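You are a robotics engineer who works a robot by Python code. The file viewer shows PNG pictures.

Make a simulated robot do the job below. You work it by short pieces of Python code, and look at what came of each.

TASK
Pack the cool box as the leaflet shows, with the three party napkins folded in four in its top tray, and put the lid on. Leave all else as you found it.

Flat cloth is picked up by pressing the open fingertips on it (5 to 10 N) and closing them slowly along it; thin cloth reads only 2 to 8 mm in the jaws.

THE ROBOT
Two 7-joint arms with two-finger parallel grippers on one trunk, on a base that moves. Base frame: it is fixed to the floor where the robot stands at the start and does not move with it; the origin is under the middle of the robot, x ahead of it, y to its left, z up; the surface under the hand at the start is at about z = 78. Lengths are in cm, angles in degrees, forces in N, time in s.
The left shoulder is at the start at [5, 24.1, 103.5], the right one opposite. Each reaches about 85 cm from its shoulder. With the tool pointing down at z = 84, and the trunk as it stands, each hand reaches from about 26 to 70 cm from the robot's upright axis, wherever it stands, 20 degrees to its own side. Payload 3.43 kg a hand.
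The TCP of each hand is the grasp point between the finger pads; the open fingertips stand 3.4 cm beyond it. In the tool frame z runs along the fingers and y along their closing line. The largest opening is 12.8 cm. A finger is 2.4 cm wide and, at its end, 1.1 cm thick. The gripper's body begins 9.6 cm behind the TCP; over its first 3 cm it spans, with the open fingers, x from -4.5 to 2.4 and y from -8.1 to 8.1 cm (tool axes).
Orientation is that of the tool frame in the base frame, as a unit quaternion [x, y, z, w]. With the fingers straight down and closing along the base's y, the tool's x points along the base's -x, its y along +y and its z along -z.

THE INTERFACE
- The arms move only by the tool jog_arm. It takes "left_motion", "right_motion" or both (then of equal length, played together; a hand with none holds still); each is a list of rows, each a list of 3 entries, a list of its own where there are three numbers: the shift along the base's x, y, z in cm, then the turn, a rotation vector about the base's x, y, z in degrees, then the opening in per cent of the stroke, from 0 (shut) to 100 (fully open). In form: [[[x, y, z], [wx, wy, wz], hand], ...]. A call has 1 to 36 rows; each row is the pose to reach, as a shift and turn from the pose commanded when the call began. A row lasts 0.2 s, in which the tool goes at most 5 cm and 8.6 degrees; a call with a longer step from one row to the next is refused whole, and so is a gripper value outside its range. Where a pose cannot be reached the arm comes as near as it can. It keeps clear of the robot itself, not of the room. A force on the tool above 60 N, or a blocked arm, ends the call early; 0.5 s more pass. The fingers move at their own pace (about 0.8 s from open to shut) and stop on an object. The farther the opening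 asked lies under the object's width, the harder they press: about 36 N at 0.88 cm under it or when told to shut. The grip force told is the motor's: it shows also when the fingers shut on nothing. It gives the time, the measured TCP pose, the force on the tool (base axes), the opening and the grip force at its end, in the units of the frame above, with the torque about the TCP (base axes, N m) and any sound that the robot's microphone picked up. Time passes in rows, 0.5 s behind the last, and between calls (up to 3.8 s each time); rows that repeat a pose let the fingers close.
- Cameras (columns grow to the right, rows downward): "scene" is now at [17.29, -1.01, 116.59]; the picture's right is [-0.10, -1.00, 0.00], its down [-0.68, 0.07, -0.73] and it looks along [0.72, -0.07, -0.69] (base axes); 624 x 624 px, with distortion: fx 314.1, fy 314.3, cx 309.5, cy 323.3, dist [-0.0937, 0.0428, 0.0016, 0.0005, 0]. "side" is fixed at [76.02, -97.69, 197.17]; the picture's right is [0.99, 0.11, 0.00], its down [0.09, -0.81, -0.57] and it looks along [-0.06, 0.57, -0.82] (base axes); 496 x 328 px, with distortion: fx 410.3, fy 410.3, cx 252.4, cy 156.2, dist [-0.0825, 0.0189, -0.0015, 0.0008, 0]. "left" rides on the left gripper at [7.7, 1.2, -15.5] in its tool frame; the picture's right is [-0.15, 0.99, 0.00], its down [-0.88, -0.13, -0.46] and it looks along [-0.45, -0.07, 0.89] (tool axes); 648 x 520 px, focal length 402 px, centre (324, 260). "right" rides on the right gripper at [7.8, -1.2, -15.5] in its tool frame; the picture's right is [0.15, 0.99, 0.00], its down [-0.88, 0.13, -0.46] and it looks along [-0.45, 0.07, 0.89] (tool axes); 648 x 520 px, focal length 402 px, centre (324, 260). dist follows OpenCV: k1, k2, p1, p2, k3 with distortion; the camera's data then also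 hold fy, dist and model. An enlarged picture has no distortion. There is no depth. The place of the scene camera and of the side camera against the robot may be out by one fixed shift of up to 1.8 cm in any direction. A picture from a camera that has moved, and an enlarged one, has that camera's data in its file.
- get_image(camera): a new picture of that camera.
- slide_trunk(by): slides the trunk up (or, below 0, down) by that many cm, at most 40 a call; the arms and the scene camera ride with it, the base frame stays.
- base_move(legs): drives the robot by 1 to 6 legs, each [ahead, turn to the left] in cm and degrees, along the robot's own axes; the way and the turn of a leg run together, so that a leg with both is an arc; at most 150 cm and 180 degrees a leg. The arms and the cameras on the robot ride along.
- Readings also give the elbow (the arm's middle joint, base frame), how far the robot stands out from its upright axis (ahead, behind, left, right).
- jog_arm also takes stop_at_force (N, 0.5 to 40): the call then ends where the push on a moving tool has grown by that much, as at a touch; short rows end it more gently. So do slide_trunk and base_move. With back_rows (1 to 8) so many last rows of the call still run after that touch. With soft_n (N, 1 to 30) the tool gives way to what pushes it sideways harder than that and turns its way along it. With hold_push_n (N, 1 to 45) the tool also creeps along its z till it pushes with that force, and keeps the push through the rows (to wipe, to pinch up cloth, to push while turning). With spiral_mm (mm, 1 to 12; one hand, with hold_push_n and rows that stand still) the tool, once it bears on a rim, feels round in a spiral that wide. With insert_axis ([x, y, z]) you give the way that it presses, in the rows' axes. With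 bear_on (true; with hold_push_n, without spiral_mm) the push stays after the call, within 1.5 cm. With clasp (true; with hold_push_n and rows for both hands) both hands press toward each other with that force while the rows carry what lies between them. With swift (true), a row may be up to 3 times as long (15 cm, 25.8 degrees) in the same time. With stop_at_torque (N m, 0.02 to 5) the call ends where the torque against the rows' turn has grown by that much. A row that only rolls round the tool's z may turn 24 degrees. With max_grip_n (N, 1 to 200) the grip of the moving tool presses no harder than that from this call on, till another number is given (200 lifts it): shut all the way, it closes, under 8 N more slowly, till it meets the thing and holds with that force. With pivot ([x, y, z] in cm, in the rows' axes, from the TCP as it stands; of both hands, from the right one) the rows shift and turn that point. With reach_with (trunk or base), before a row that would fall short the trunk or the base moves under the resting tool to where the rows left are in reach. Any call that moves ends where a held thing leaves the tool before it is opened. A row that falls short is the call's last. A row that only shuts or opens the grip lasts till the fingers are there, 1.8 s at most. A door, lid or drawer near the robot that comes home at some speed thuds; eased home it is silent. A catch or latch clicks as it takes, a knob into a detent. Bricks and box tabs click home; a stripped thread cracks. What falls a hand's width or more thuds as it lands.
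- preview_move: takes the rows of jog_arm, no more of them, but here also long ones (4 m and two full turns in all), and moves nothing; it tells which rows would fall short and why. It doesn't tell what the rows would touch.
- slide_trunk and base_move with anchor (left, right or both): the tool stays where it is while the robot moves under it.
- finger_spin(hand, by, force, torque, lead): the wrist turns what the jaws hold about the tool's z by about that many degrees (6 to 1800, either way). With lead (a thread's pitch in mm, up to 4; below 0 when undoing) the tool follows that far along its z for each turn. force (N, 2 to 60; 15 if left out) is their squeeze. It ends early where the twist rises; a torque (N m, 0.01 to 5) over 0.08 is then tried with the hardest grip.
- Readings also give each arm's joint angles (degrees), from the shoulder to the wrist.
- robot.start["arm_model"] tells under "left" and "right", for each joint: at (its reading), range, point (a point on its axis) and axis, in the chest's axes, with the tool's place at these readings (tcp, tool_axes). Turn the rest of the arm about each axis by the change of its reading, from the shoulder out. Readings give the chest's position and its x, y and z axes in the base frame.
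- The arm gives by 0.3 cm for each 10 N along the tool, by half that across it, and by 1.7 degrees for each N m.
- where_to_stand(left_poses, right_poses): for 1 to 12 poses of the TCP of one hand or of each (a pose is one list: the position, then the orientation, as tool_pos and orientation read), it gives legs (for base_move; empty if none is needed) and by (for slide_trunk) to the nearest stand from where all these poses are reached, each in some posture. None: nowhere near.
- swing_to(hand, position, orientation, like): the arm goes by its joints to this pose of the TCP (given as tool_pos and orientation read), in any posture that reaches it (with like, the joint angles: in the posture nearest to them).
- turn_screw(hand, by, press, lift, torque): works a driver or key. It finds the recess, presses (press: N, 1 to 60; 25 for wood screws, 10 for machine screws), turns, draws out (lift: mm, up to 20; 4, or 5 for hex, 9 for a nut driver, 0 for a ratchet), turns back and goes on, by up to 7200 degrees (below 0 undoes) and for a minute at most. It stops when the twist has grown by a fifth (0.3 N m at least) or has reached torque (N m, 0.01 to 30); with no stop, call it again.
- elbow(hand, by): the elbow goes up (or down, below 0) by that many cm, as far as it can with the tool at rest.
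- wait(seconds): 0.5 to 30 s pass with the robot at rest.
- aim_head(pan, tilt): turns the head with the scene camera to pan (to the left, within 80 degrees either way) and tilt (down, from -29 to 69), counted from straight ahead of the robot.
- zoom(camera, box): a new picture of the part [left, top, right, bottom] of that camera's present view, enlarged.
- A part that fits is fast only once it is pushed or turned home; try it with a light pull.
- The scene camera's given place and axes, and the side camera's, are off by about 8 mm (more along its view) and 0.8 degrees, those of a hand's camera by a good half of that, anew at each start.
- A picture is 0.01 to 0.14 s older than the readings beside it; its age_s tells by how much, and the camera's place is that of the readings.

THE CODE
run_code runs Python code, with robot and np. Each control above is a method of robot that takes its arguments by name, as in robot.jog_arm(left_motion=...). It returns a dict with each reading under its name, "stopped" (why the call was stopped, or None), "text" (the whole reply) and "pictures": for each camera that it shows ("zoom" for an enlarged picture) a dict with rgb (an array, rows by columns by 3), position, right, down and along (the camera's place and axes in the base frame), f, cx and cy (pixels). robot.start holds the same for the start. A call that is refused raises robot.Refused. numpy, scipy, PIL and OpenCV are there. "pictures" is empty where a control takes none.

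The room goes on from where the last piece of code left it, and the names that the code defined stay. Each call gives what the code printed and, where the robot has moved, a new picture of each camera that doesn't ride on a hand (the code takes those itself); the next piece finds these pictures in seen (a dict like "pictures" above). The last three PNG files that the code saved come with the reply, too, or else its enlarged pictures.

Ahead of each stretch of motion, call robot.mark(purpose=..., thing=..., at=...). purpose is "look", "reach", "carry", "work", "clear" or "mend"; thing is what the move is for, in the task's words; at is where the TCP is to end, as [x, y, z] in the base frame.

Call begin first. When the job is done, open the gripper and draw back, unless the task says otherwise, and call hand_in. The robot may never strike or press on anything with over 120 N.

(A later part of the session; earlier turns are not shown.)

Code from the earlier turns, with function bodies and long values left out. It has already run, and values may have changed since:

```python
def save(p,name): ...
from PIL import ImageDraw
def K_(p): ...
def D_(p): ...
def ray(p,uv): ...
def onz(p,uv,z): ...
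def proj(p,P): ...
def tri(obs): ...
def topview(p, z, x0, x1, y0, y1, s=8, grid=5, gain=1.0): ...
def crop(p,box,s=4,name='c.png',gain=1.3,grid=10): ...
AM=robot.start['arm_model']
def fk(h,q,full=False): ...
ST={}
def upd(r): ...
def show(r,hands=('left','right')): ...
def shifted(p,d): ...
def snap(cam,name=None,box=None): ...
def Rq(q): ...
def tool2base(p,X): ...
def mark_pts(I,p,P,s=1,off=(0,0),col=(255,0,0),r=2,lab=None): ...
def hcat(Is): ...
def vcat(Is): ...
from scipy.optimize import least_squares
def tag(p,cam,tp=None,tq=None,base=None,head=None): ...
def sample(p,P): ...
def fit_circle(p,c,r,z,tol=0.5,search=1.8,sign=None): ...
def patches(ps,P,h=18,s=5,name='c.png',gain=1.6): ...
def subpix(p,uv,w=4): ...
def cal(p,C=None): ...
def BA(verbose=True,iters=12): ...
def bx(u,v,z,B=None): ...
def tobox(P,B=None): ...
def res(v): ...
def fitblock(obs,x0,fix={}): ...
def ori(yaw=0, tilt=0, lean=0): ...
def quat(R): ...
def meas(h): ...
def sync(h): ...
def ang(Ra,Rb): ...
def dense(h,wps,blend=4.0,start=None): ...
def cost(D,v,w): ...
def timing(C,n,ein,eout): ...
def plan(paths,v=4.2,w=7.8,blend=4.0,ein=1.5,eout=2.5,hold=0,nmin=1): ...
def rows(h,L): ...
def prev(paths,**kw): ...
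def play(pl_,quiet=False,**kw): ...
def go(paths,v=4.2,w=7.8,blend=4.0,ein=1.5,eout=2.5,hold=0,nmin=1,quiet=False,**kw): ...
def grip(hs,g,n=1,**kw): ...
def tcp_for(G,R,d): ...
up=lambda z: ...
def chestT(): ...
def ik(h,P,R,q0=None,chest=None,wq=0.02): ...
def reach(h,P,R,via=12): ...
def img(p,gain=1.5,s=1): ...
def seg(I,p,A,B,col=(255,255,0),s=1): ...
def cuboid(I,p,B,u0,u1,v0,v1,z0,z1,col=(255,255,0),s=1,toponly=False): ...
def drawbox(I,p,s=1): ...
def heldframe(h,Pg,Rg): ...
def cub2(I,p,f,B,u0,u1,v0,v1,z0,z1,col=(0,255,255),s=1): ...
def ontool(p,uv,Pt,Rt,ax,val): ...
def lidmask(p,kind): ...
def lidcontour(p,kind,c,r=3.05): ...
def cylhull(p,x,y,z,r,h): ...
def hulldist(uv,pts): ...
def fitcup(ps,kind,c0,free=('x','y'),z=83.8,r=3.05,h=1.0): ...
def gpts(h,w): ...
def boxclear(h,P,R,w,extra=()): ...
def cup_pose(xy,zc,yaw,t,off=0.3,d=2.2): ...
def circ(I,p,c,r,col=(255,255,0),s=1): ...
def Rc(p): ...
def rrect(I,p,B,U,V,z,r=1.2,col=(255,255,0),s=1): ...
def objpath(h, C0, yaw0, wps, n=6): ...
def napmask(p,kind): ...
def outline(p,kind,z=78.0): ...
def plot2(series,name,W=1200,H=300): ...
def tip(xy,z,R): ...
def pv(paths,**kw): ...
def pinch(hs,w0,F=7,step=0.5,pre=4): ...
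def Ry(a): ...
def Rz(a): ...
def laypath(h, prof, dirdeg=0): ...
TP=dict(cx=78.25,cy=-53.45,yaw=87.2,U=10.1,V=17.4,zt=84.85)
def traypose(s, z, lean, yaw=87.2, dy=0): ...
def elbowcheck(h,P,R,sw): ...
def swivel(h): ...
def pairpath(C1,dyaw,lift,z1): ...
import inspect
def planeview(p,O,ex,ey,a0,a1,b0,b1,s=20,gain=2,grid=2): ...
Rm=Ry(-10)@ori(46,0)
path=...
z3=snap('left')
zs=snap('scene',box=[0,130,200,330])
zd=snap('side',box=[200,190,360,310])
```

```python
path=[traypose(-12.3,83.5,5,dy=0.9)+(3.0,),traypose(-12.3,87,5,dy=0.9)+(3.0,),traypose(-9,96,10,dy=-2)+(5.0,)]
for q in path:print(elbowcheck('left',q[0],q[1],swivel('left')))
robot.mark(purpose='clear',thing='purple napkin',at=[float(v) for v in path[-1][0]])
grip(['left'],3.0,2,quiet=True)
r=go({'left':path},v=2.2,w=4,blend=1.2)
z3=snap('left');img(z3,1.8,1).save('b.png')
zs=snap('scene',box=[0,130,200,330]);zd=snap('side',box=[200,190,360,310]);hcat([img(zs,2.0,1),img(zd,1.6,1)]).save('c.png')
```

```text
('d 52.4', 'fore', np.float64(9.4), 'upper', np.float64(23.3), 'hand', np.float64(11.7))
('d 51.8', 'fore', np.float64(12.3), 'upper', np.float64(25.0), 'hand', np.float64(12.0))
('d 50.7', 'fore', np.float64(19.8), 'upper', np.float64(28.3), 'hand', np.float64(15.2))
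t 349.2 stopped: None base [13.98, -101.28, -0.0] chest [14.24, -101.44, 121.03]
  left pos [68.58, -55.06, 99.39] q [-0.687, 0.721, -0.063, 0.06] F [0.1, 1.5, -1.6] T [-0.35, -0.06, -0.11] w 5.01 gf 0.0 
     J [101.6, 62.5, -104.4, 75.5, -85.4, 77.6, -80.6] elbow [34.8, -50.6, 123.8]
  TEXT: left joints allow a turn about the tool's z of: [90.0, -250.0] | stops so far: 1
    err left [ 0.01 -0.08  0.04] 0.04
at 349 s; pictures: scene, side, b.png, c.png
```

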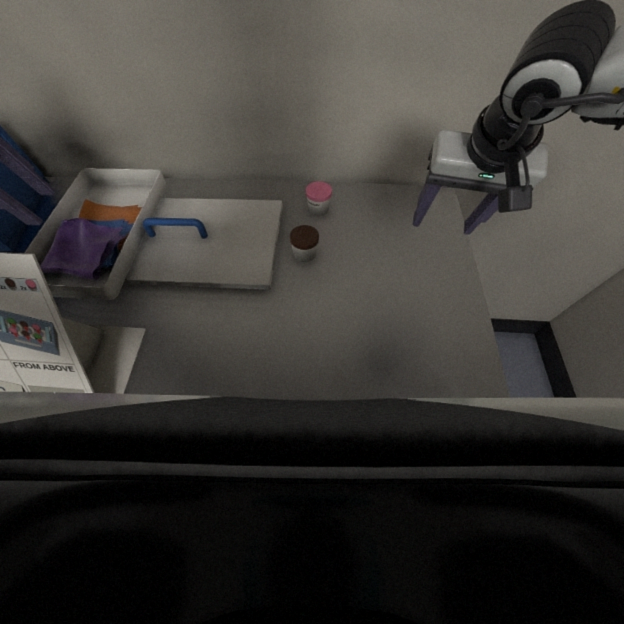

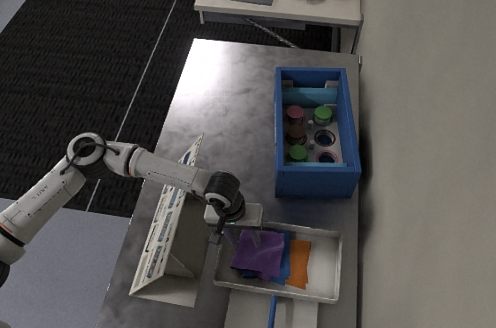

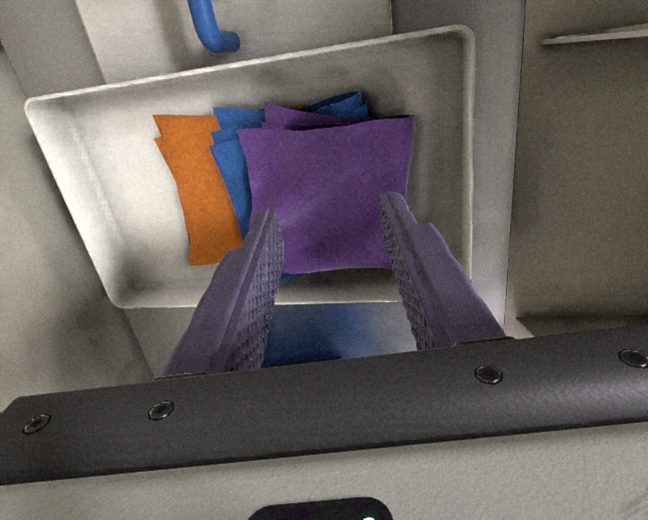

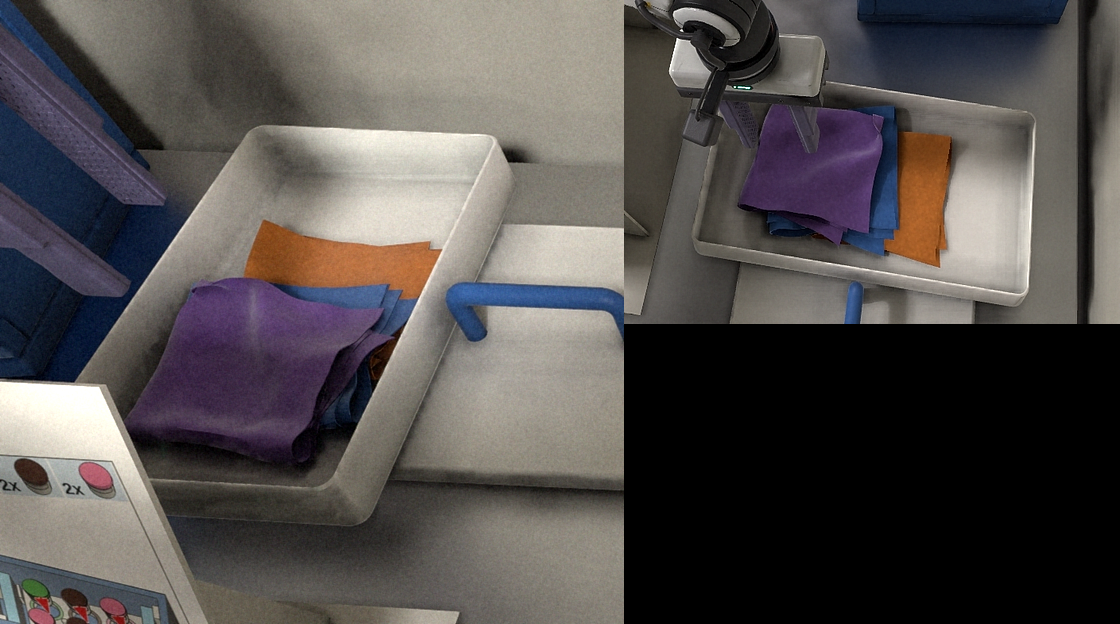

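```python
zl=snap('left',box=[140,70,440,310]);img(zl,1.8,1).save('b.png')
for a,b in[((193,290),(881-624,117)),((382,309),(870-624,232)),((391,335),(839-624,243)),((305,440),(738-624,206))]:
    print(tri([(cal(zs),a),(cal(zd),b)]))
zc=snap('scene',box=[260,170,360,270]);zr=snap('right');zr2=snap('right',box=[450,110,648,360])
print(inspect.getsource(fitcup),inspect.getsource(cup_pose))
hcat([img(zc,1.8,1),img(zr2,1.5,1)]).save('c.png')
```

```text
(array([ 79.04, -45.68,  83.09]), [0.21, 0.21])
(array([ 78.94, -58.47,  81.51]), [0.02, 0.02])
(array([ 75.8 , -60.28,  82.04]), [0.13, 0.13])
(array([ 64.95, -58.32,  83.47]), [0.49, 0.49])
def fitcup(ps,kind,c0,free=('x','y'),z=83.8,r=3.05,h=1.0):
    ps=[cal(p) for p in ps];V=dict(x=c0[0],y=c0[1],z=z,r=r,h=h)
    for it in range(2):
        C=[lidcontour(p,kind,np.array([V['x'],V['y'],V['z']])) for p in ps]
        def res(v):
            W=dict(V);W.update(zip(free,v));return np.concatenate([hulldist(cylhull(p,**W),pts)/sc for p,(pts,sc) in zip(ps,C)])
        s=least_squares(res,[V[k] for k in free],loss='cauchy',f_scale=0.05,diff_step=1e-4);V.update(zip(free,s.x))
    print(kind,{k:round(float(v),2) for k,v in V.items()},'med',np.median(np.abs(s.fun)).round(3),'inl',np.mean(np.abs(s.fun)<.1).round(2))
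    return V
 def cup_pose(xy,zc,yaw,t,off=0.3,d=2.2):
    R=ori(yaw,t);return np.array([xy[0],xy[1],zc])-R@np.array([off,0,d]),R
at 349 s; pictures: b.png, c.png
```

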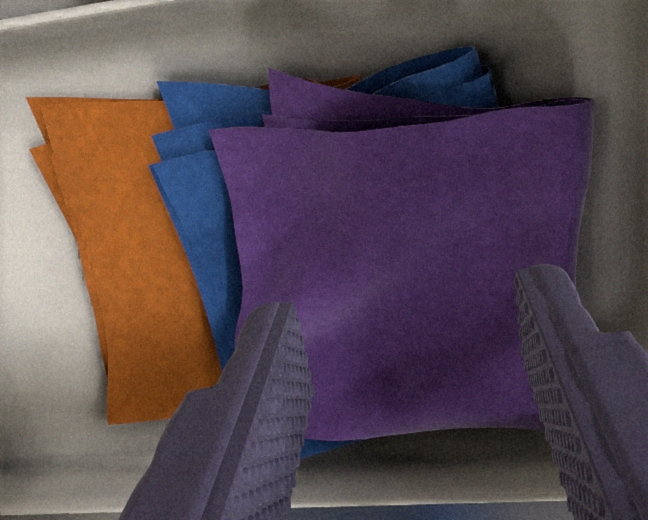

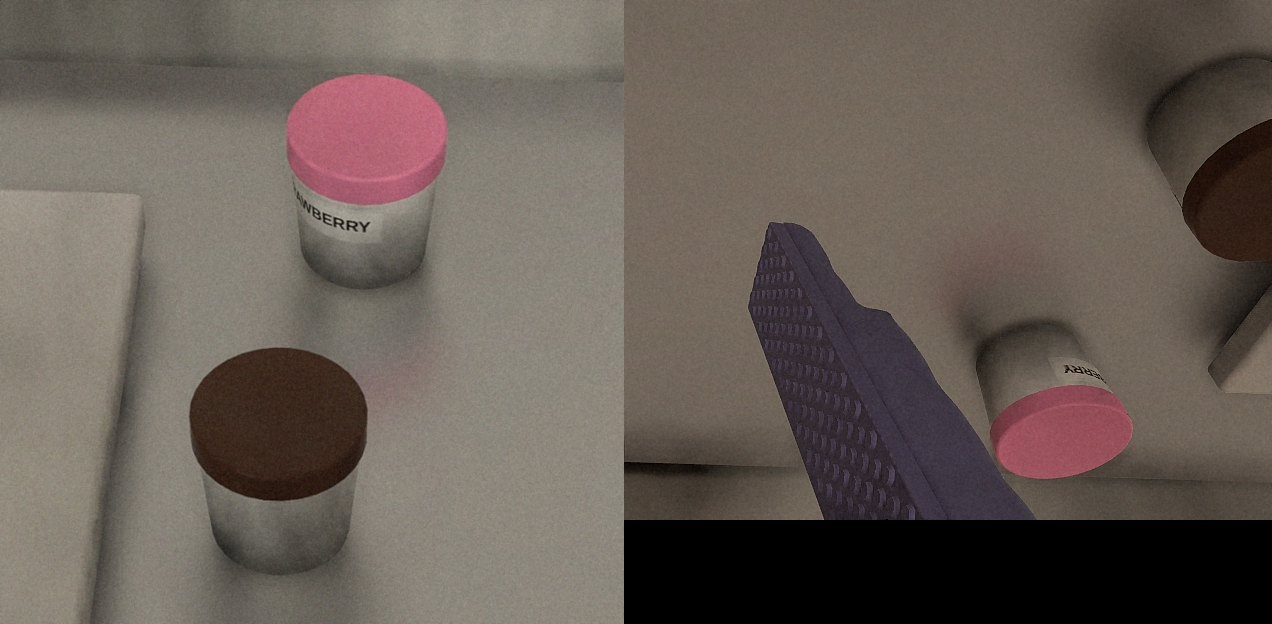

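```python
cb=fitcup([zc],'b',(74.6,-99.4),z=83.33,r=3.0,h=1.05)
cp=fitcup([zc,zr2],'p',(88.3,-102.3),z=83.33,r=3.0,h=1.05)
for k,v in ST.items():
    if k not in('pictures','text') : print(k,v)
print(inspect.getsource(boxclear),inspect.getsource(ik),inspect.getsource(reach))
```

```text
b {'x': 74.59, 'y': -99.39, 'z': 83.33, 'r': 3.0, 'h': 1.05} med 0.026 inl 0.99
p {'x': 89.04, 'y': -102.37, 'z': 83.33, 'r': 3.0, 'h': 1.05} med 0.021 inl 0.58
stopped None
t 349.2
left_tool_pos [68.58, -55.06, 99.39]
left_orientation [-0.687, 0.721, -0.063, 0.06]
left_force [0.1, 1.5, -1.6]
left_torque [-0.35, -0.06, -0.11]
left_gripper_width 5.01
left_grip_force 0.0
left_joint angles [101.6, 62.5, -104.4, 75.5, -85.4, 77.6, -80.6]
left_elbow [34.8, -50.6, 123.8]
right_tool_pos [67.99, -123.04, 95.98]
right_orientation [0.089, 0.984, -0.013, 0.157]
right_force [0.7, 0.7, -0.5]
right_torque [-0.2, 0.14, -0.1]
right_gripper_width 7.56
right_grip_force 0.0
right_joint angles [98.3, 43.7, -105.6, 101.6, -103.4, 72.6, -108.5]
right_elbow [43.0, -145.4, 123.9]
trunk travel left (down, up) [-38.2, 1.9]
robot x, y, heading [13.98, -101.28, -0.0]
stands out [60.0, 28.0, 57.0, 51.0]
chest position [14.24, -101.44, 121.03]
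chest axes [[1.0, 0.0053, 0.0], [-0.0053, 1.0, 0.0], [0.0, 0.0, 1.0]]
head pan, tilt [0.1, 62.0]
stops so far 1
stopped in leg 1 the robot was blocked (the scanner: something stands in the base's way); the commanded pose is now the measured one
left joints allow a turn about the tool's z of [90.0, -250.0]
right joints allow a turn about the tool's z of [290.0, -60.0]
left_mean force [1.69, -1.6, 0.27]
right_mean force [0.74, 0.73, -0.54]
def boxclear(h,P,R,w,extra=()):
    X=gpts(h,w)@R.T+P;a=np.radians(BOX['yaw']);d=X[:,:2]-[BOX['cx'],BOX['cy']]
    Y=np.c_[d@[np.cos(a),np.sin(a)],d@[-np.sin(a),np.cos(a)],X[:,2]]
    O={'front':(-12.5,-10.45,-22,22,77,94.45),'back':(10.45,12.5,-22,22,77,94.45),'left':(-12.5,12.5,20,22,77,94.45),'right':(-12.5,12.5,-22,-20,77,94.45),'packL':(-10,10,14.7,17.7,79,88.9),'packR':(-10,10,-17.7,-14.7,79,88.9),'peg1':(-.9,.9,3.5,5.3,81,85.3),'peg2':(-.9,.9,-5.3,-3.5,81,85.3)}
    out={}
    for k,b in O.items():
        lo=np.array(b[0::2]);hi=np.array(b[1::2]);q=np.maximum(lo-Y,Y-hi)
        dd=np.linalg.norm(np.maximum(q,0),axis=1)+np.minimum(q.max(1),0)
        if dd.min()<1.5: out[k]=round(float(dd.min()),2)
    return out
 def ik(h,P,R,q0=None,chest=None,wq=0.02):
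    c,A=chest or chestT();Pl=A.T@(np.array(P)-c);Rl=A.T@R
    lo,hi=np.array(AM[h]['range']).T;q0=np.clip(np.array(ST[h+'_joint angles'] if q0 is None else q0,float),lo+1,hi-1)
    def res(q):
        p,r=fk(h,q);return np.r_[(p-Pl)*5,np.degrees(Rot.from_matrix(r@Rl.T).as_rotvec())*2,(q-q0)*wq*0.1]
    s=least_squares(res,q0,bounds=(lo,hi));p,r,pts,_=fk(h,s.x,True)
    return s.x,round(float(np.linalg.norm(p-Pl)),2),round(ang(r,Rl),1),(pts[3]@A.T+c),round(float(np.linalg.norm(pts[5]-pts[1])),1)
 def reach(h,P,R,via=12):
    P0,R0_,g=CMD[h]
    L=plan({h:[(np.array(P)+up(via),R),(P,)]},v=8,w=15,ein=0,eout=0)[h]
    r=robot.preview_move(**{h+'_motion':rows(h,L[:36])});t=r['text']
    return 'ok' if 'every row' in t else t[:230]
at 349 s; pictures: none, as the robot has not moved
```

```python
fitcup([zc],'p',(88.3,-102.3),z=83.33,r=3.0,h=1.05);fitcup([zr2],'p',(88.3,-102.3),z=83.33,r=3.0,h=1.05)
Pb,Rb=cup_pose((cb['x'],cb['y']),82.8,-3,25.5)
Rm=Ry(-14)@ori(40,0)
path=[(np.array([69,-80,99.]),Rm,7.6),(Pb+up(9),Rb,7.6),(Pb+up(4),Rb,7.6)]
print(pv({'left':path+[(Pb,)]}))
robot.mark(purpose='reach',thing='brown cup',at=[float(v) for v in Pb])
r=go({'left':path},v=4.2)
z3=snap('left');img(z3,1.6,1).save('b.png')
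cb2=fitcup([z3],'b',(cb['x'],cb['y']),z=83.33,r=3.0,h=1.05)
```

```text
p {'x': 89.02, 'y': -102.37, 'z': 83.33, 'r': 3.0, 'h': 1.05} med 0.005 inl 1.0
p {'x': 89.44, 'y': -102.19, 'z': 83.33, 'r': 3.0, 'h': 1.05} med 0.024 inl 1.0
(10, 'every row is in reach')
t 352.7 stopped: None base [13.98, -101.28, -0.0] chest [14.24, -101.44, 121.07]
  left pos [73.92, -99.36, 88.88] q [0.026, 0.975, -0.006, 0.221] F [-0.4, -1.0, -1.0] T [0.17, -0.23, 0.13] w 7.62 gf 0.0 
     J [89.6, 9.2, -110.4, 75.3, -111.0, 60.2, -106.9] elbow [50.0, -74.0, 120.2]
  TEXT: left joints allow a turn about the tool's z of: [70.0, -310.0] | stops so far: 1
    err left [ 0.01 -0.   -0.03] 0.07
b {'x': 75.01, 'y': -99.4, 'z': 83.33, 'r': 3.0, 'h': 1.05} med 0.027 inl 1.0
at 353 s; pictures: scene, side, b.png
```

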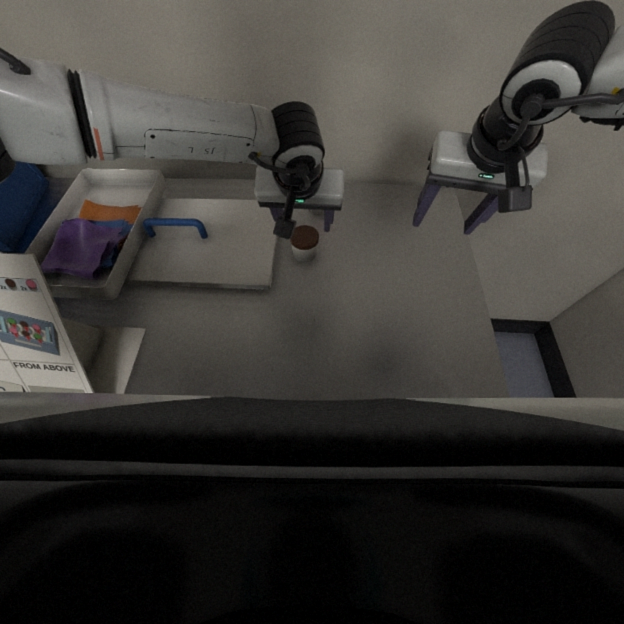

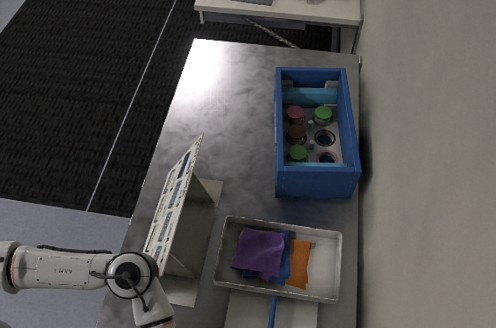

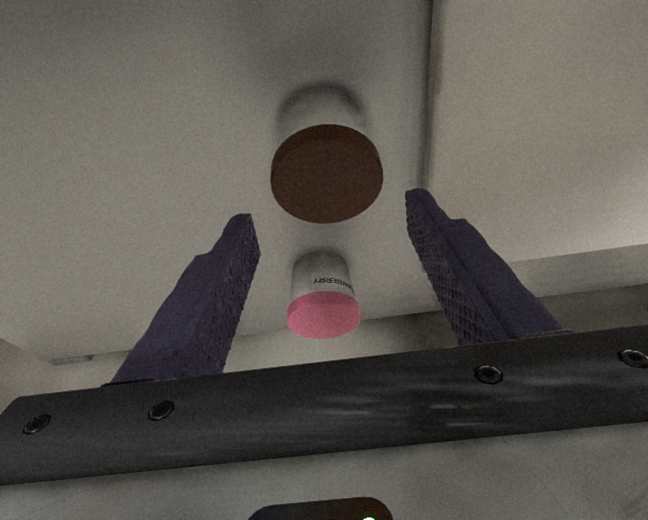

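```python
cb3=fitcup([z3,zc],'b',(74.9,-99.4),free=('x','y','z'),z=83.33,r=3.0,h=1.05)
cp3=fitcup([z3,zc,zr2],'p',(89.2,-102.3),free=('x','y','z'),z=83.33,r=3.0,h=1.05)
cbx=(74.95,-99.4)
Pb,Rb=cup_pose(cbx,82.8,-3,25.5)
robot.mark(purpose='reach',thing='brown cup',at=[float(v) for v in Pb])
r=go({'left':[(Pb,Rb,7.6)]},v=2.0,quiet=True)
r=grip('left',0,2,max_grip_n=10)
```

```text
b {'x': 75.15, 'y': -99.41, 'z': 83.12, 'r': 3.0, 'h': 1.05} med 0.034 inl 0.62
p {'x': 89.17, 'y': -102.36, 'z': 83.54, 'r': 3.0, 'h': 1.05} med 0.024 inl 0.73
t 355.6 stopped: None base [13.98, -101.28, -0.0] chest [14.24, -101.44, 121.07]
  left pos [74.24, -99.37, 84.91] q [0.026, 0.975, -0.006, 0.221] F [1.0, -0.9, 0.2] T [0.09, 0.06, 0.23] w 5.91 gf 9.2 
     J [85.4, 7.4, -112.1, 70.9, -113.6, 56.7, -106.7] elbow [49.9, -75.0, 117.8]
  TEXT: left joints allow a turn about the tool's z of: [70.0, -310.0] | stops so far: 1
    err left [-0.03 -0.01 -0.  ] 0.07
at 356 s; pictures: scene, side
```

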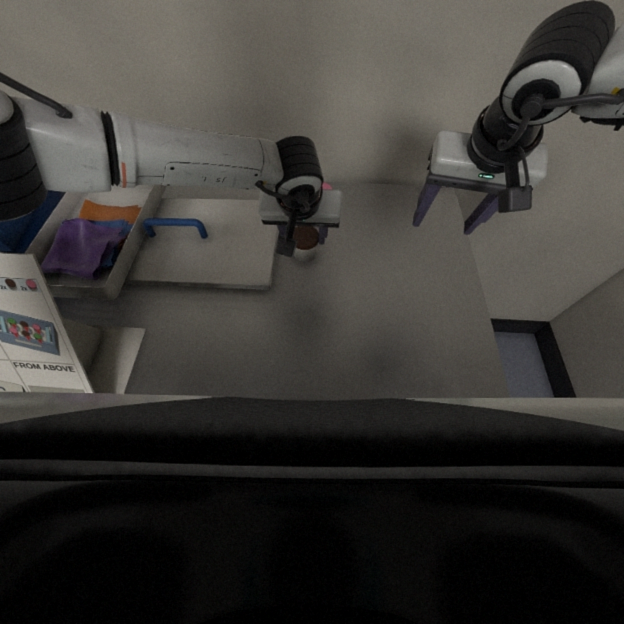

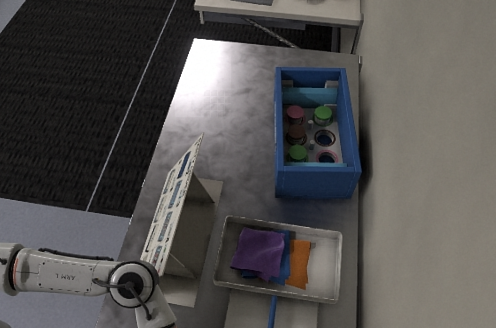

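```python
z3=snap('left');hb=fitcup([z3],'b',cbx,z=83.33,r=3.0,h=1.05)
P,R=meas('left');heldL=R.T@(np.array([hb['x'],hb['y'],82.8])-P);print('held',heldL)
path=[(Pb+up(8),),(np.array([60,-88,114.5]),ori(0,25.5))]
print(pv({'left':path}))
robot.mark(purpose='carry',thing='brown cup',at=[60,-88,114.5])
r=go({'left':path},v=4.0)
print(AM['left']['range'])
```

```text
b {'x': 75.02, 'y': -99.45, 'z': 83.33, 'r': 3.0, 'h': 1.05} med 0.015 inl 1.0
held [ 0.2  -0.04  2.24]
(7, 'every row is in reach')
t 358.2 stopped: None base [13.98, -101.28, -0.0] chest [14.24, -101.43, 121.15]
  left pos [59.89, -88.02, 114.49] q [0.002, 0.975, 0.0, 0.224] F [1.0, -1.8, -2.0] T [0.39, -0.08, 0.09] w 5.91 gf 9.5 
     J [121.8, 38.8, -97.0, 116.7, -87.4, 84.9, -103.0] elbow [40.8, -59.3, 134.3]
  TEXT: left joints allow a turn about the tool's z of: [60.0, -270.0] | stops so far: 1
    err left [-0.11 -0.02 -0.01] 0.44
[[-66.0, 170.0], [-23.0, 147.0], [-147.0, 147.0], [2.0, 144.0], [-164.0, 164.0], [-115.0, 115.0], [-172.0, 172.0]]
at 358 s; pictures: scene, side
```

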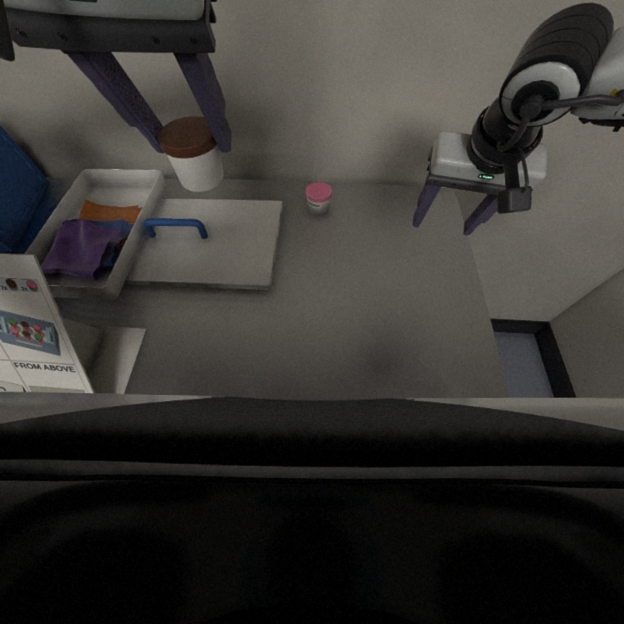

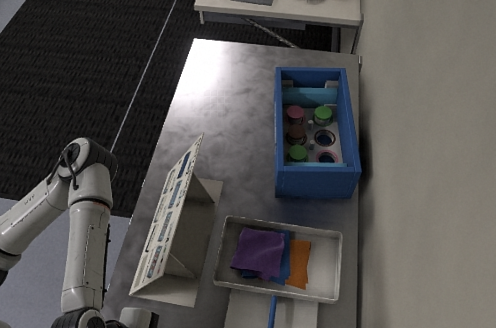

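```python
Pp,Rp=cup_pose((89.2,-102.35),82.8,17,25.5)
robot.mark(purpose='reach',thing='pink cup',at=[float(v) for v in Pp])
r=robot.base_move(legs=[[0,16]]);upd(r);sync('left');sync('right');show(r)
path=[(Pp+np.array([-3,-1,9]),Rp,7.6),(Pp+up(4),Rp,7.6)]
print(pv({'right':path+[(Pp,)]}),ik('right',Pp,Rp))
```

```text
t 362.0 stopped: stopped in leg 1: the robot was blocked (the scanner: something stands in the base's way); the commanded pose is now the measured one base [14.53, -101.08, 9.7] chest [14.25, -101.44, 121.16]
  left pos [57.08, -80.64, 114.47] q [-0.08, 0.971, 0.02, 0.223] F [1.2, -1.8, -2.0] T [0.42, -0.03, 0.08] w 5.91 gf 9.0 
     J [121.7, 38.6, -97.0, 116.5, -87.4, 84.9, -103.0] elbow [33.4, -55.6, 134.3]
  right pos [70.83, -113.82, 95.98] q [0.006, 0.988, 0.001, 0.157] F [0.4, 1.0, -0.2] T [-0.16, 0.11, -0.19] w 7.56 gf 0.1 
     J [98.1, 43.7, -105.7, 101.6, -103.6, 72.5, -108.4] elbow [50.0, -140.0, 124.0]
  TEXT: stops so far: 2 | stopped in leg 1: the robot was blocked (the scanner: something stands in the base's way); the commanded pose is now the measured one
(5, 'every row is in reach') (array([  77.14,    3.07,  -97.75,   23.92,  -95.5 ,   50.31, -161.99]), 0.0, np.float64(0.0), array([  53.03, -118.85,  113.98]), 60.5)
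at 362 s; pictures: scene, side
```

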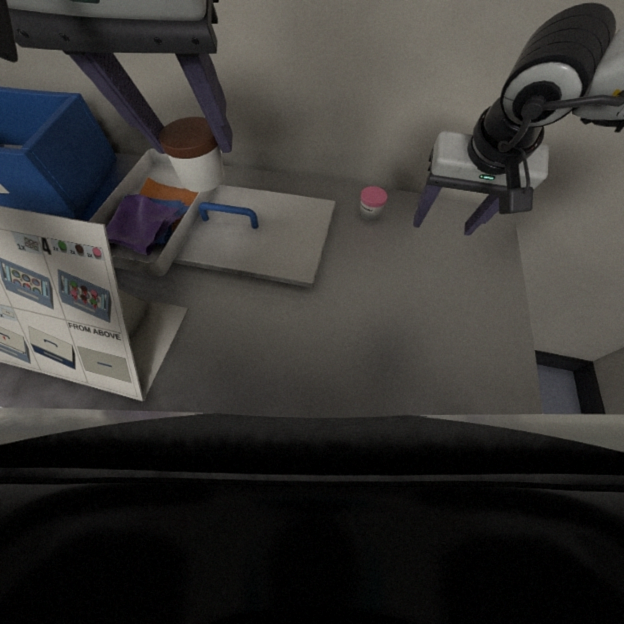

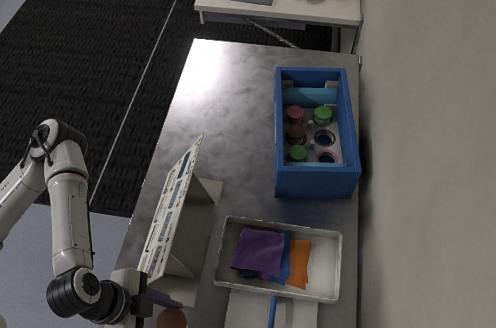

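```python
Pp,Rp=cup_pose((89.2,-102.35),82.8,15,26)
path=[(Pp+np.array([-3,-1,8]),Rp,7.6),(Pp+up(3.5),Rp,7.6)]
print(pv({'right':path+[(Pp,)]}),ik('right',Pp,Rp))
robot.mark(purpose='reach',thing='pink cup',at=[float(v) for v in Pp])
r=go({'right':path},v=3.6)
z2=snap('right');img(z2,1.6,1).save('b.png')
cp2=fitcup([z2],'p',(89.2,-102.35),z=83.33,r=3.0,h=1.05)
```

```text
(5, 'every row is in reach') (array([  77.38,    3.6 ,  -98.95,   25.84,  -96.8 ,   49.94, -157.56]), 0.0, np.float64(0.0), array([  53.1 , -119.14,  114.07]), 60.4)
t 364.3 stopped: None base [14.53, -101.08, 9.7] chest [14.24, -101.45, 121.16]
  right pos [88.52, -102.53, 88.38] q [-0.127, 0.966, 0.029, 0.223] F [-0.9, 1.4, -0.3] T [-0.09, -0.11, 0.01] w 7.56 gf 0.2 
     J [81.3, 7.1, -99.3, 33.3, -97.7, 53.3, -153.6] elbow [53.8, -120.9, 116.2]
  TEXT: right joints allow a turn about the tool's z of: [330.0, -20.0] | stops so far: 2
    err right [-0.01 -0.   -0.03] 0.05
p {'x': 89.38, 'y': -102.32, 'z': 83.33, 'r': 3.0, 'h': 1.05} med 0.022 inl 1.0
at 364 s; pictures: scene, side, b.png
```

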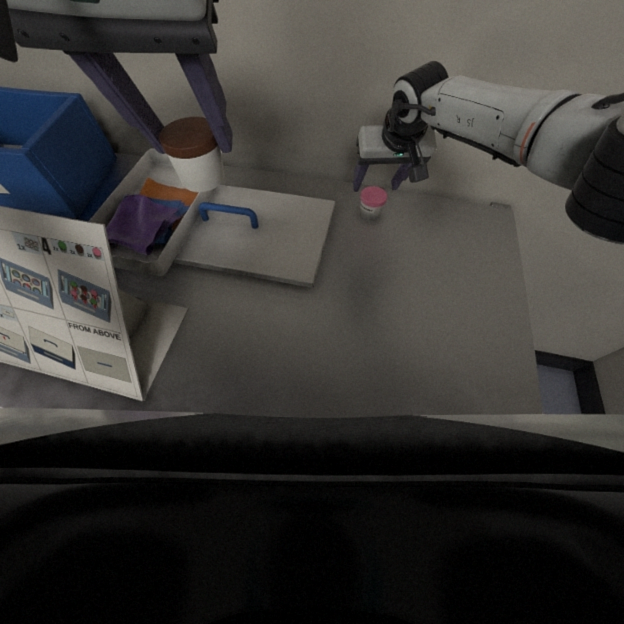

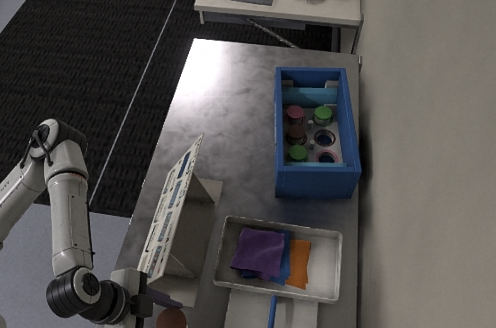

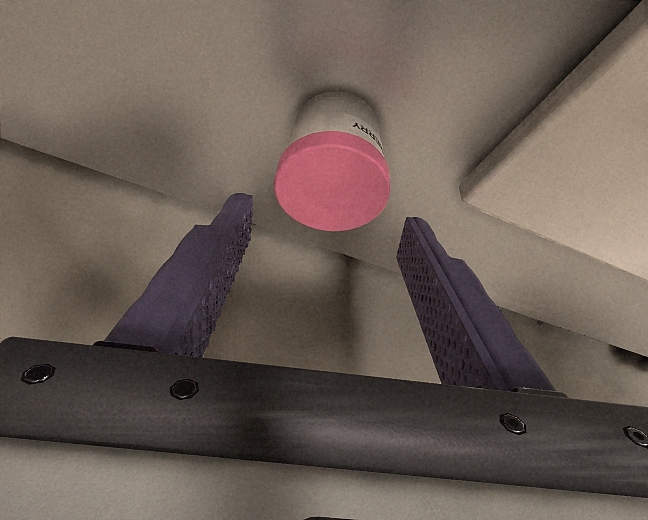

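```python
Pp,Rp=cup_pose((89.33,-102.32),82.8,15,26)
print(pv({'right':[(Pp,Rp)]}))
robot.mark(purpose='reach',thing='pink cup',at=[float(v) for v in Pp])
r=go({'right':[(Pp,Rp,7.6)]},v=1.6)
P,R=meas('right')
if np.linalg.norm(P-Pp)<0.35:
    r=grip('right',0,2,max_grip_n=10)
    z2=snap('right');hp=fitcup([z2],'p',(89.35,-102.3),z=83.33,r=3.0,h=1.05)
    P,R=meas('right');heldR=R.T@(np.array([hp['x'],hp['y'],82.8])-P);print('held',heldR)
```

```text
(1, 'every row is in reach')
t 365.4 stopped: None base [14.53, -101.08, 9.7] chest [14.25, -101.43, 121.16]
  right pos [88.65, -102.43, 84.91] q [-0.126, 0.966, 0.029, 0.223] F [0.8, 0.7, 0.3] T [-0.05, 0.22, 0.11] w 7.56 gf 0.0 
     J [77.2, 2.7, -98.5, 24.1, -96.6, 50.0, -158.5] elbow [53.0, -118.7, 114.0]
  TEXT: right joints allow a turn about the tool's z of: [330.0, -10.0] | stops so far: 2
    err right [-0.01  0.07  0.  ] 0.14
t 367.3 stopped: None base [14.53, -101.08, 9.7] chest [14.24, -101.44, 121.16]
  right pos [88.69, -102.54, 84.89] q [-0.127, 0.966, 0.029, 0.223] F [0.8, 0.2, 0.2] T [-0.04, 0.21, 0.13] w 5.91 gf 10.1 
     J [77.1, 2.7, -98.4, 24.0, -96.6, 50.0, -158.7] elbow [53.0, -118.7, 114.0]
  TEXT: right joints allow a turn about the tool's z of: [330.0, -10.0] | stops so far: 2
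    err right [ 0.03 -0.04 -0.02] 0.05
p {'x': 89.43, 'y': -102.39, 'z': 83.33, 'r': 3.0, 'h': 1.05} med 0.034 inl 0.89
held [ 0.24 -0.05  2.21]
at 367 s; pictures: scene, side
```

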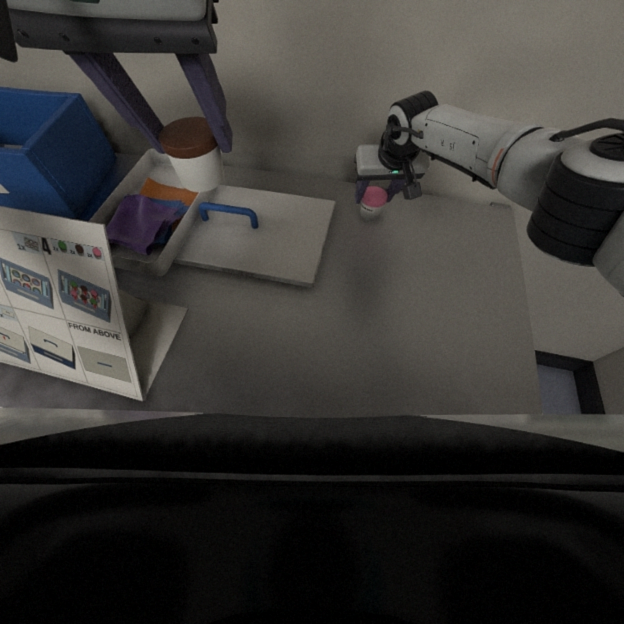

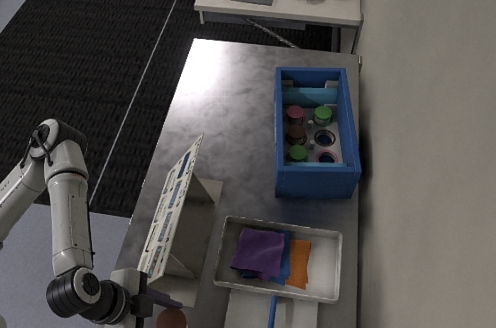

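```python
path=[(Pp+np.array([-0.5,0,7]),),(np.array([62,-106.2,114.5]),ori(9.7,26))]
print(pv({'right':path}))
robot.mark(purpose='carry',thing='brown and pink cups',at=[float(v) for v in bx(5,-8.72,87)])
r=go({'right':path},v=4.0)
def sim(legs,b=None):
    x,y,h=b or ST['robot x, y, heading']
    for a,t in legs:
        for k in range(100):
            h+=t/200;x+=a/100*np.cos(np.radians(h));y+=a/100*np.sin(np.radians(h));h+=t/200
        print('  ->',round(x,1),round(y,1),round(h,1))
    return x,y,h
legs=[[-15,12],[0,66],[75,0]]
sim(legs+[[26,-87.7]])
```

```text
(7, 'every row is in reach')
t 370.1 stopped: None base [14.53, -101.08, 9.7] chest [14.24, -101.43, 121.17]
  right pos [61.97, -106.22, 114.47] q [-0.082, 0.971, 0.02, 0.225] F [-0.1, 1.3, -0.9] T [-0.14, -0.1, -0.13] w 5.91 gf 9.7 
     J [118.1, 38.2, -93.3, 115.7, -89.5, 87.4, -102.3] elbow [48.6, -137.8, 133.1]
  TEXT: right joints allow a turn about the tool's z of: [270.0, -70.0] | stops so far: 2
    err right [-0.03 -0.02 -0.03] 0.15
  -> 0.1 -105.1 21.7
  -> 0.1 -105.1 87.7
  -> 3.1 -30.2 87.7
  -> 20.1 -13.9 -0.0
at 370 s; pictures: scene, side
```

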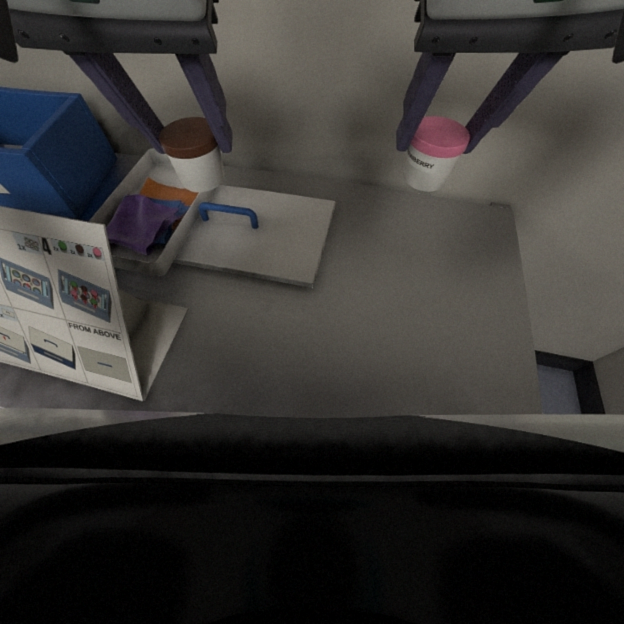

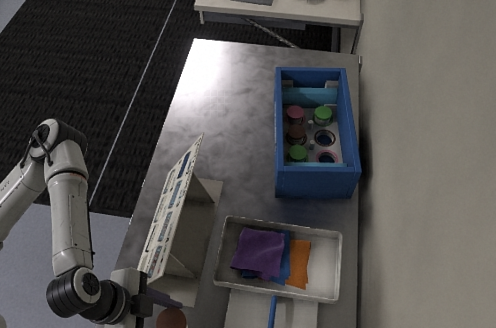

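```python
legs=[[-16.5,14],[0,64.3],[74,0]]
sim(legs)
r=robot.base_move(legs=legs);upd(r);sync('left');sync('right');show(r)
```

```text
-> -1.2 -105.8 23.7
  -> -1.2 -105.8 88.0
  -> 1.3 -31.9 88.0
t 377.8 stopped: None base [1.31, -32.01, 87.3] chest [1.59, -31.84, 121.17]
  left pos [-9.5, 14.47, 114.43] q [-0.671, 0.707, 0.155, 0.161] F [0.1, -1.1, -1.0] T [0.29, 0.05, 0.01] w 5.91 gf 9.4 
     J [121.6, 38.6, -97.0, 116.5, -87.4, 85.0, -103.0] elbow [-39.1, -3.3, 134.3]
  right pos [16.54, 13.75, 114.43] q [-0.672, 0.706, 0.156, 0.161] F [-0.1, 0.4, -1.6] T [-0.02, 0.01, -0.01] w 5.91 gf 9.4 
     J [118.0, 38.2, -93.2, 115.5, -89.4, 87.5, -102.5] elbow [44.5, -6.2, 133.1]
  TEXT: stops so far: 2
at 378 s; pictures: scene, side
```

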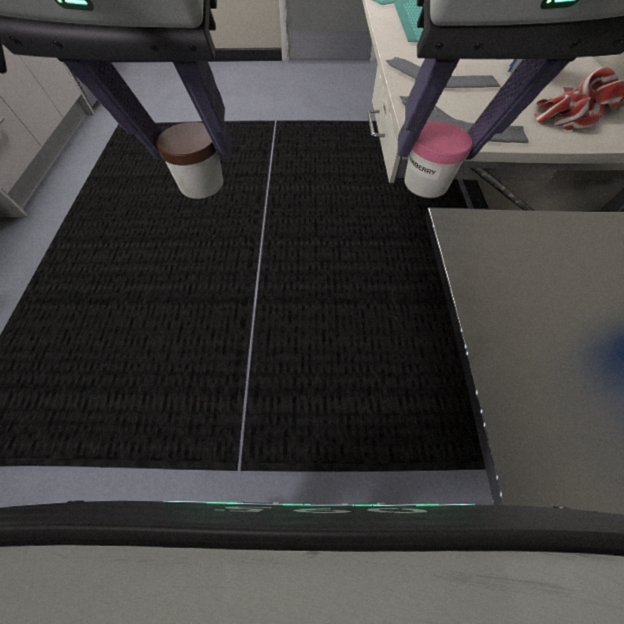

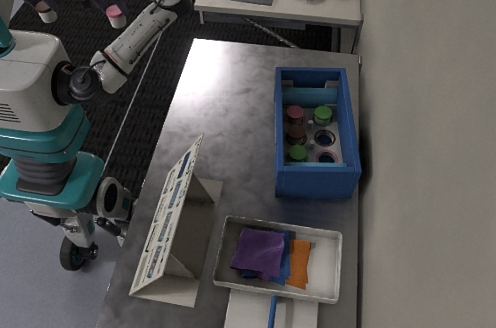

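```python
import io,contextlib
def simq(legs):
    with contextlib.redirect_stdout(io.StringIO()): return np.array(sim(legs))
s=least_squares(lambda v:simq([[v[0],0],[v[1],v[2]]])-[19.5,-13,-1.5],[2,28,-88]);print(s.x)
legs=[[float(s.x[0]),0],[float(s.x[1]),float(s.x[2])]] if s.x[0]>1.2 else [[float(s.x[1]),float(s.x[2])]]
sim(legs)
r=robot.base_move(legs=legs);upd(r);sync('left');sync('right');show(r)
r=robot.aim_head(pan=-6,tilt=42);upd(r)
```

```text
[  2.21  27.35 -88.8 ]
  -> 1.4 -29.8 87.3
  -> 19.5 -13.0 -1.5
t 382.4 stopped: None base [19.74, -12.29, 0.4] chest [19.91, -12.25, 121.17]
  left pos [65.59, 0.99, 114.48] q [0.003, 0.975, 0.001, 0.224] F [1.1, -0.9, -0.8] T [0.15, -0.02, 0.07] w 5.91 gf 9.3 
     J [121.6, 38.6, -96.9, 116.6, -87.4, 85.0, -102.9] elbow [46.6, 29.7, 134.3]
  right pos [66.18, -25.06, 114.47] q [0.001, 0.974, 0.001, 0.225] F [0.3, 0.2, -1.9] T [0.05, -0.07, -0.08] w 5.91 gf 9.6 
     J [117.9, 38.2, -93.2, 115.6, -89.5, 87.5, -102.5] elbow [47.7, -53.9, 133.1]
  TEXT: stops so far: 2 | cut short: leg 2
at 384 s; pictures: scene, side
```

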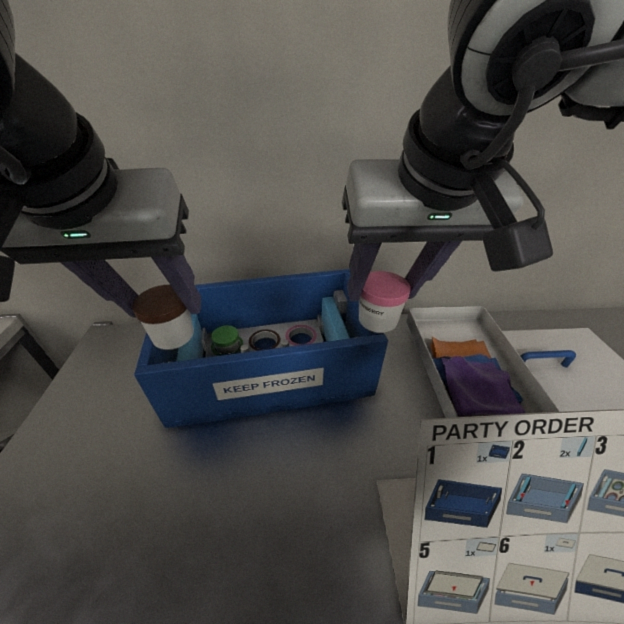

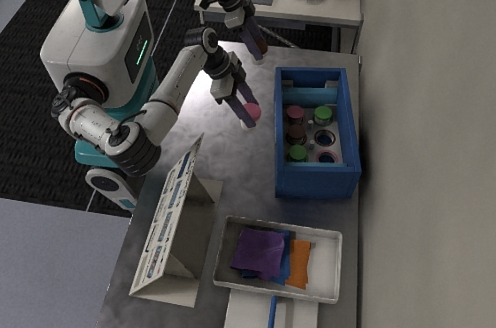

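```python
zs=snap('scene',box=[120,200,400,480])
q=cal(zs);I=img(zs,1.6,2);dr=ImageDraw.Draw(I)
def poly(dr,q,X,s=2,col=(255,255,0),close=True):
    uv=proj(q,np.array(X))*s;pts=[tuple(u) for u in uv];dr.line(pts+([pts[0]] if close else []),fill=col)
poly(dr,q,[bx(u,v,94.43) for u,v in[(-12.5,-22),(-12.5,22),(12.5,22),(12.5,-22)]])
poly(dr,q,[bx(u,v,94.43) for u,v in[(-10.45,-20),(-10.45,20),(10.45,20),(10.45,-20)]])
for v0 in(0.05,-8.72):
    poly(dr,q,[bx(5+3*np.cos(a),v0+3*np.sin(a),81.85) for a in np.linspace(0,6.28,30)])
I.save('a.png')
def heldpose(h,C,yaw,t):
    R=ori(yaw,t);return np.array(C)-R@(heldL if h=='left' else heldR),R
for h,v0,t,yaws in(('left',0.05,25.5,(5.35,0,-5)),('right',-8.72,26,(5.35,10))):
    for yw in yaws:
        P,R=heldpose(h,bx(5,v0,84.8),yw,t)
        print(h,yw,ik(h,P,R)[0].round(),ik(h,P,R)[1:3],ik(h,P,R)[4],boxclear(h,P,R,6.9),reach(h,P,R,via=20))
```

```text
left 5.35 [  81.   -7. -108.   28.  -98.   56. -132.] (0.0, np.float64(0.0)) 60.2 {'front': 1.17} ok
left 0 [  82.   -4. -107.   32.  -98.   54. -136.] (0.0, np.float64(0.0)) 59.8 {'front': 1.17} ok
left -5 [  82.   -2. -107.   34.  -97.   53. -142.] (0.0, np.float64(0.0)) 59.5 {'front': 1.17} ok
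right 5.35 [  80.   -5. -103.   28.  -99.   53. -146.] (0.0, np.float64(0.0)) 60.2 {'front': 1.01, 'packR': 0.68} ok
right 10 [  80.   -3. -102.   30.  -98.   52. -151.] (0.0, np.float64(0.0)) 60.0 {'front': 1.01, 'packR': 0.44} ok
at 384 s; pictures: scene, side, a.png
```

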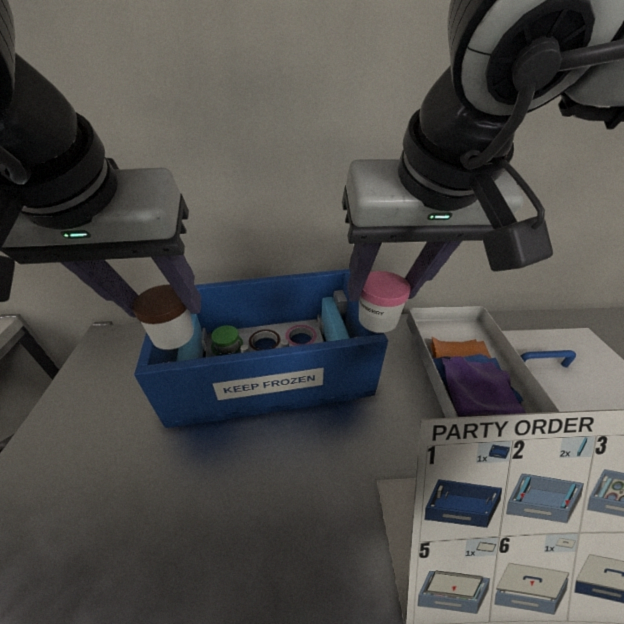

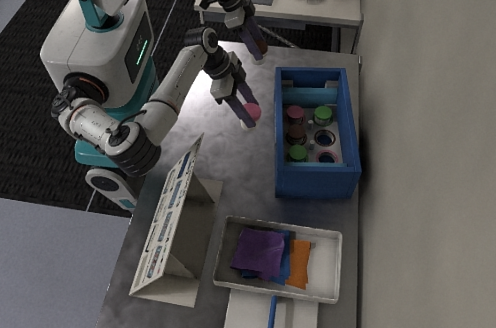

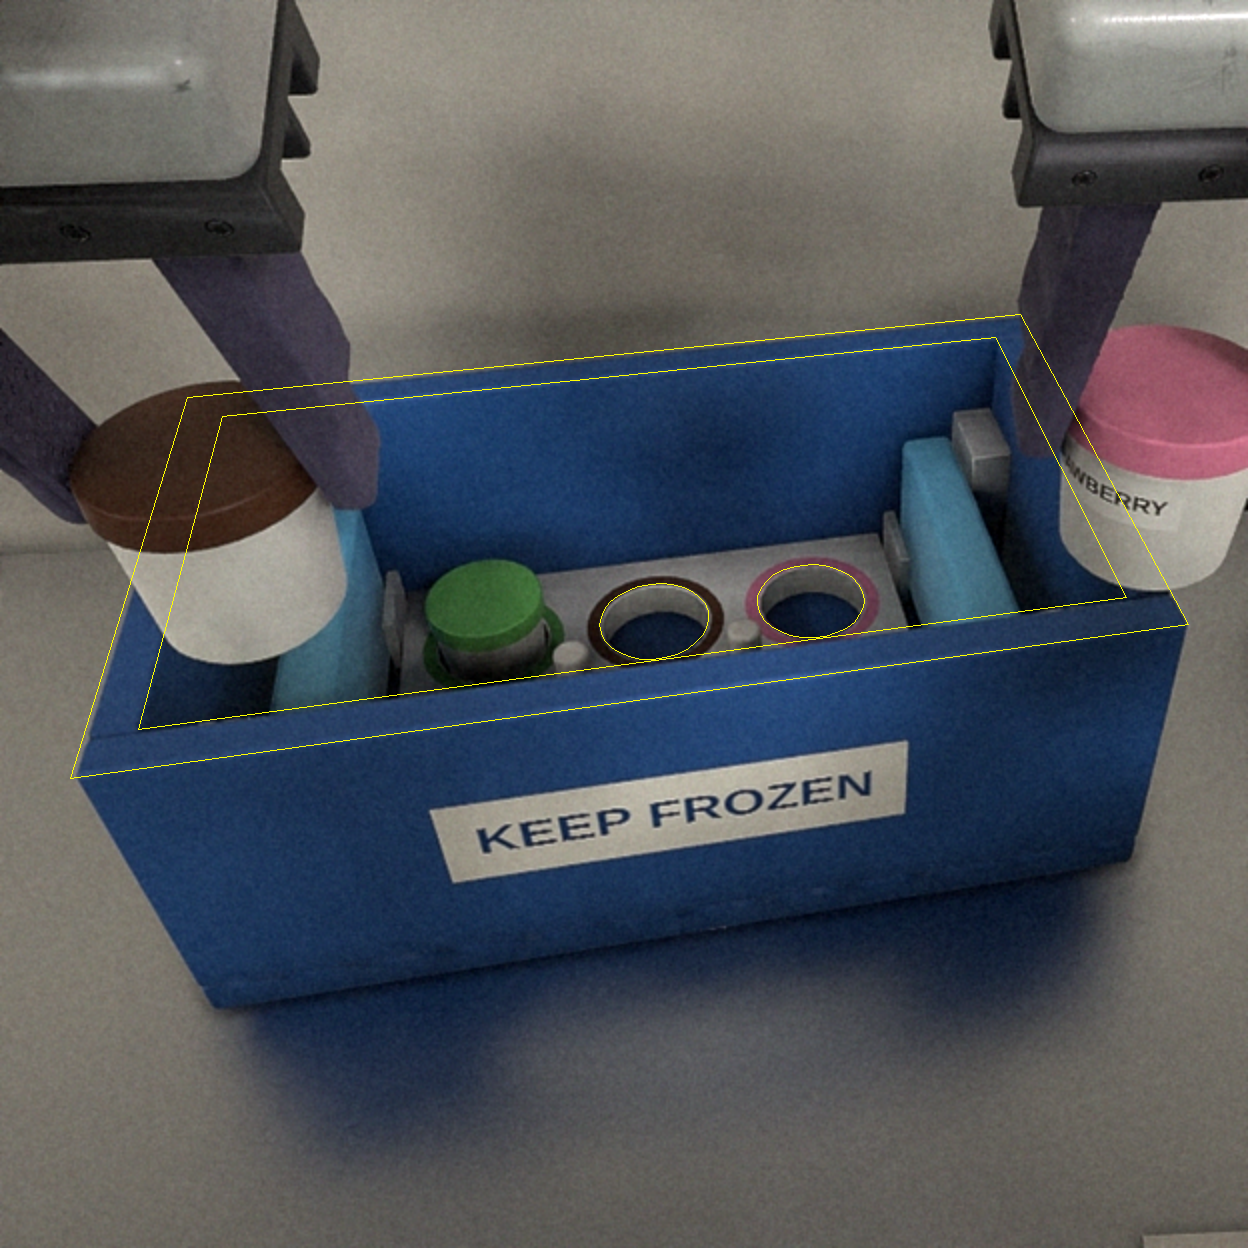

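```python
Pb,Rb=heldpose('left',bx(5,0.05,84.8),0,25.5)
path=[(Pb+np.array([-5,1.5,20]),Rb),(Pb+up(13),),(Pb+up(3.2),)]
print(pv({'left':path}))
robot.mark(purpose='carry',thing='brown cup',at=[float(v) for v in Pb])
r=go({'left':path},v=3.8)
z3=snap('left');img(z3,1.8,1).save('b.png')
P,R=meas('left');C=P+R@heldL
hb=fitcup([z3],'b',C[:2],free=('x','y'),z=C[2]+0.53,r=3.0,h=1.05);print(tobox(np.array([hb['x'],hb['y'],C[2]])),tobox(C))
zd=snap('side',box=[270,90,360,180]);img(zd,1.8,1).save('c.png')
```

```text
(7, 'every row is in reach')
t 386.6 stopped: None base [19.75, -12.29, 0.4] chest [19.95, -12.27, 121.17]
  left pos [90.1, -7.73, 90.1] q [0.003, 0.976, -0.001, 0.219] F [0.0, -0.3, -1.2] T [-0.06, -0.17, 0.23] w 5.91 gf 9.4 
     J [84.6, -2.2, -104.5, 36.0, -99.3, 57.9, -135.6] elbow [55.6, 8.8, 117.8]
  TEXT: left joints allow a turn about the tool's z of: [30.0, -310.0] | stops so far: 2
    err left [ 0.05 -0.03 -0.01] 0.42
b {'x': 90.84, 'y': -7.77, 'z': 88.52, 'r': 3.0, 'h': 1.05} med 0.02 inl 0.99
[ 5.01  0.02 87.99] [ 5.04  0.01 87.99]
at 387 s; pictures: scene, side, b.png, c.png
```

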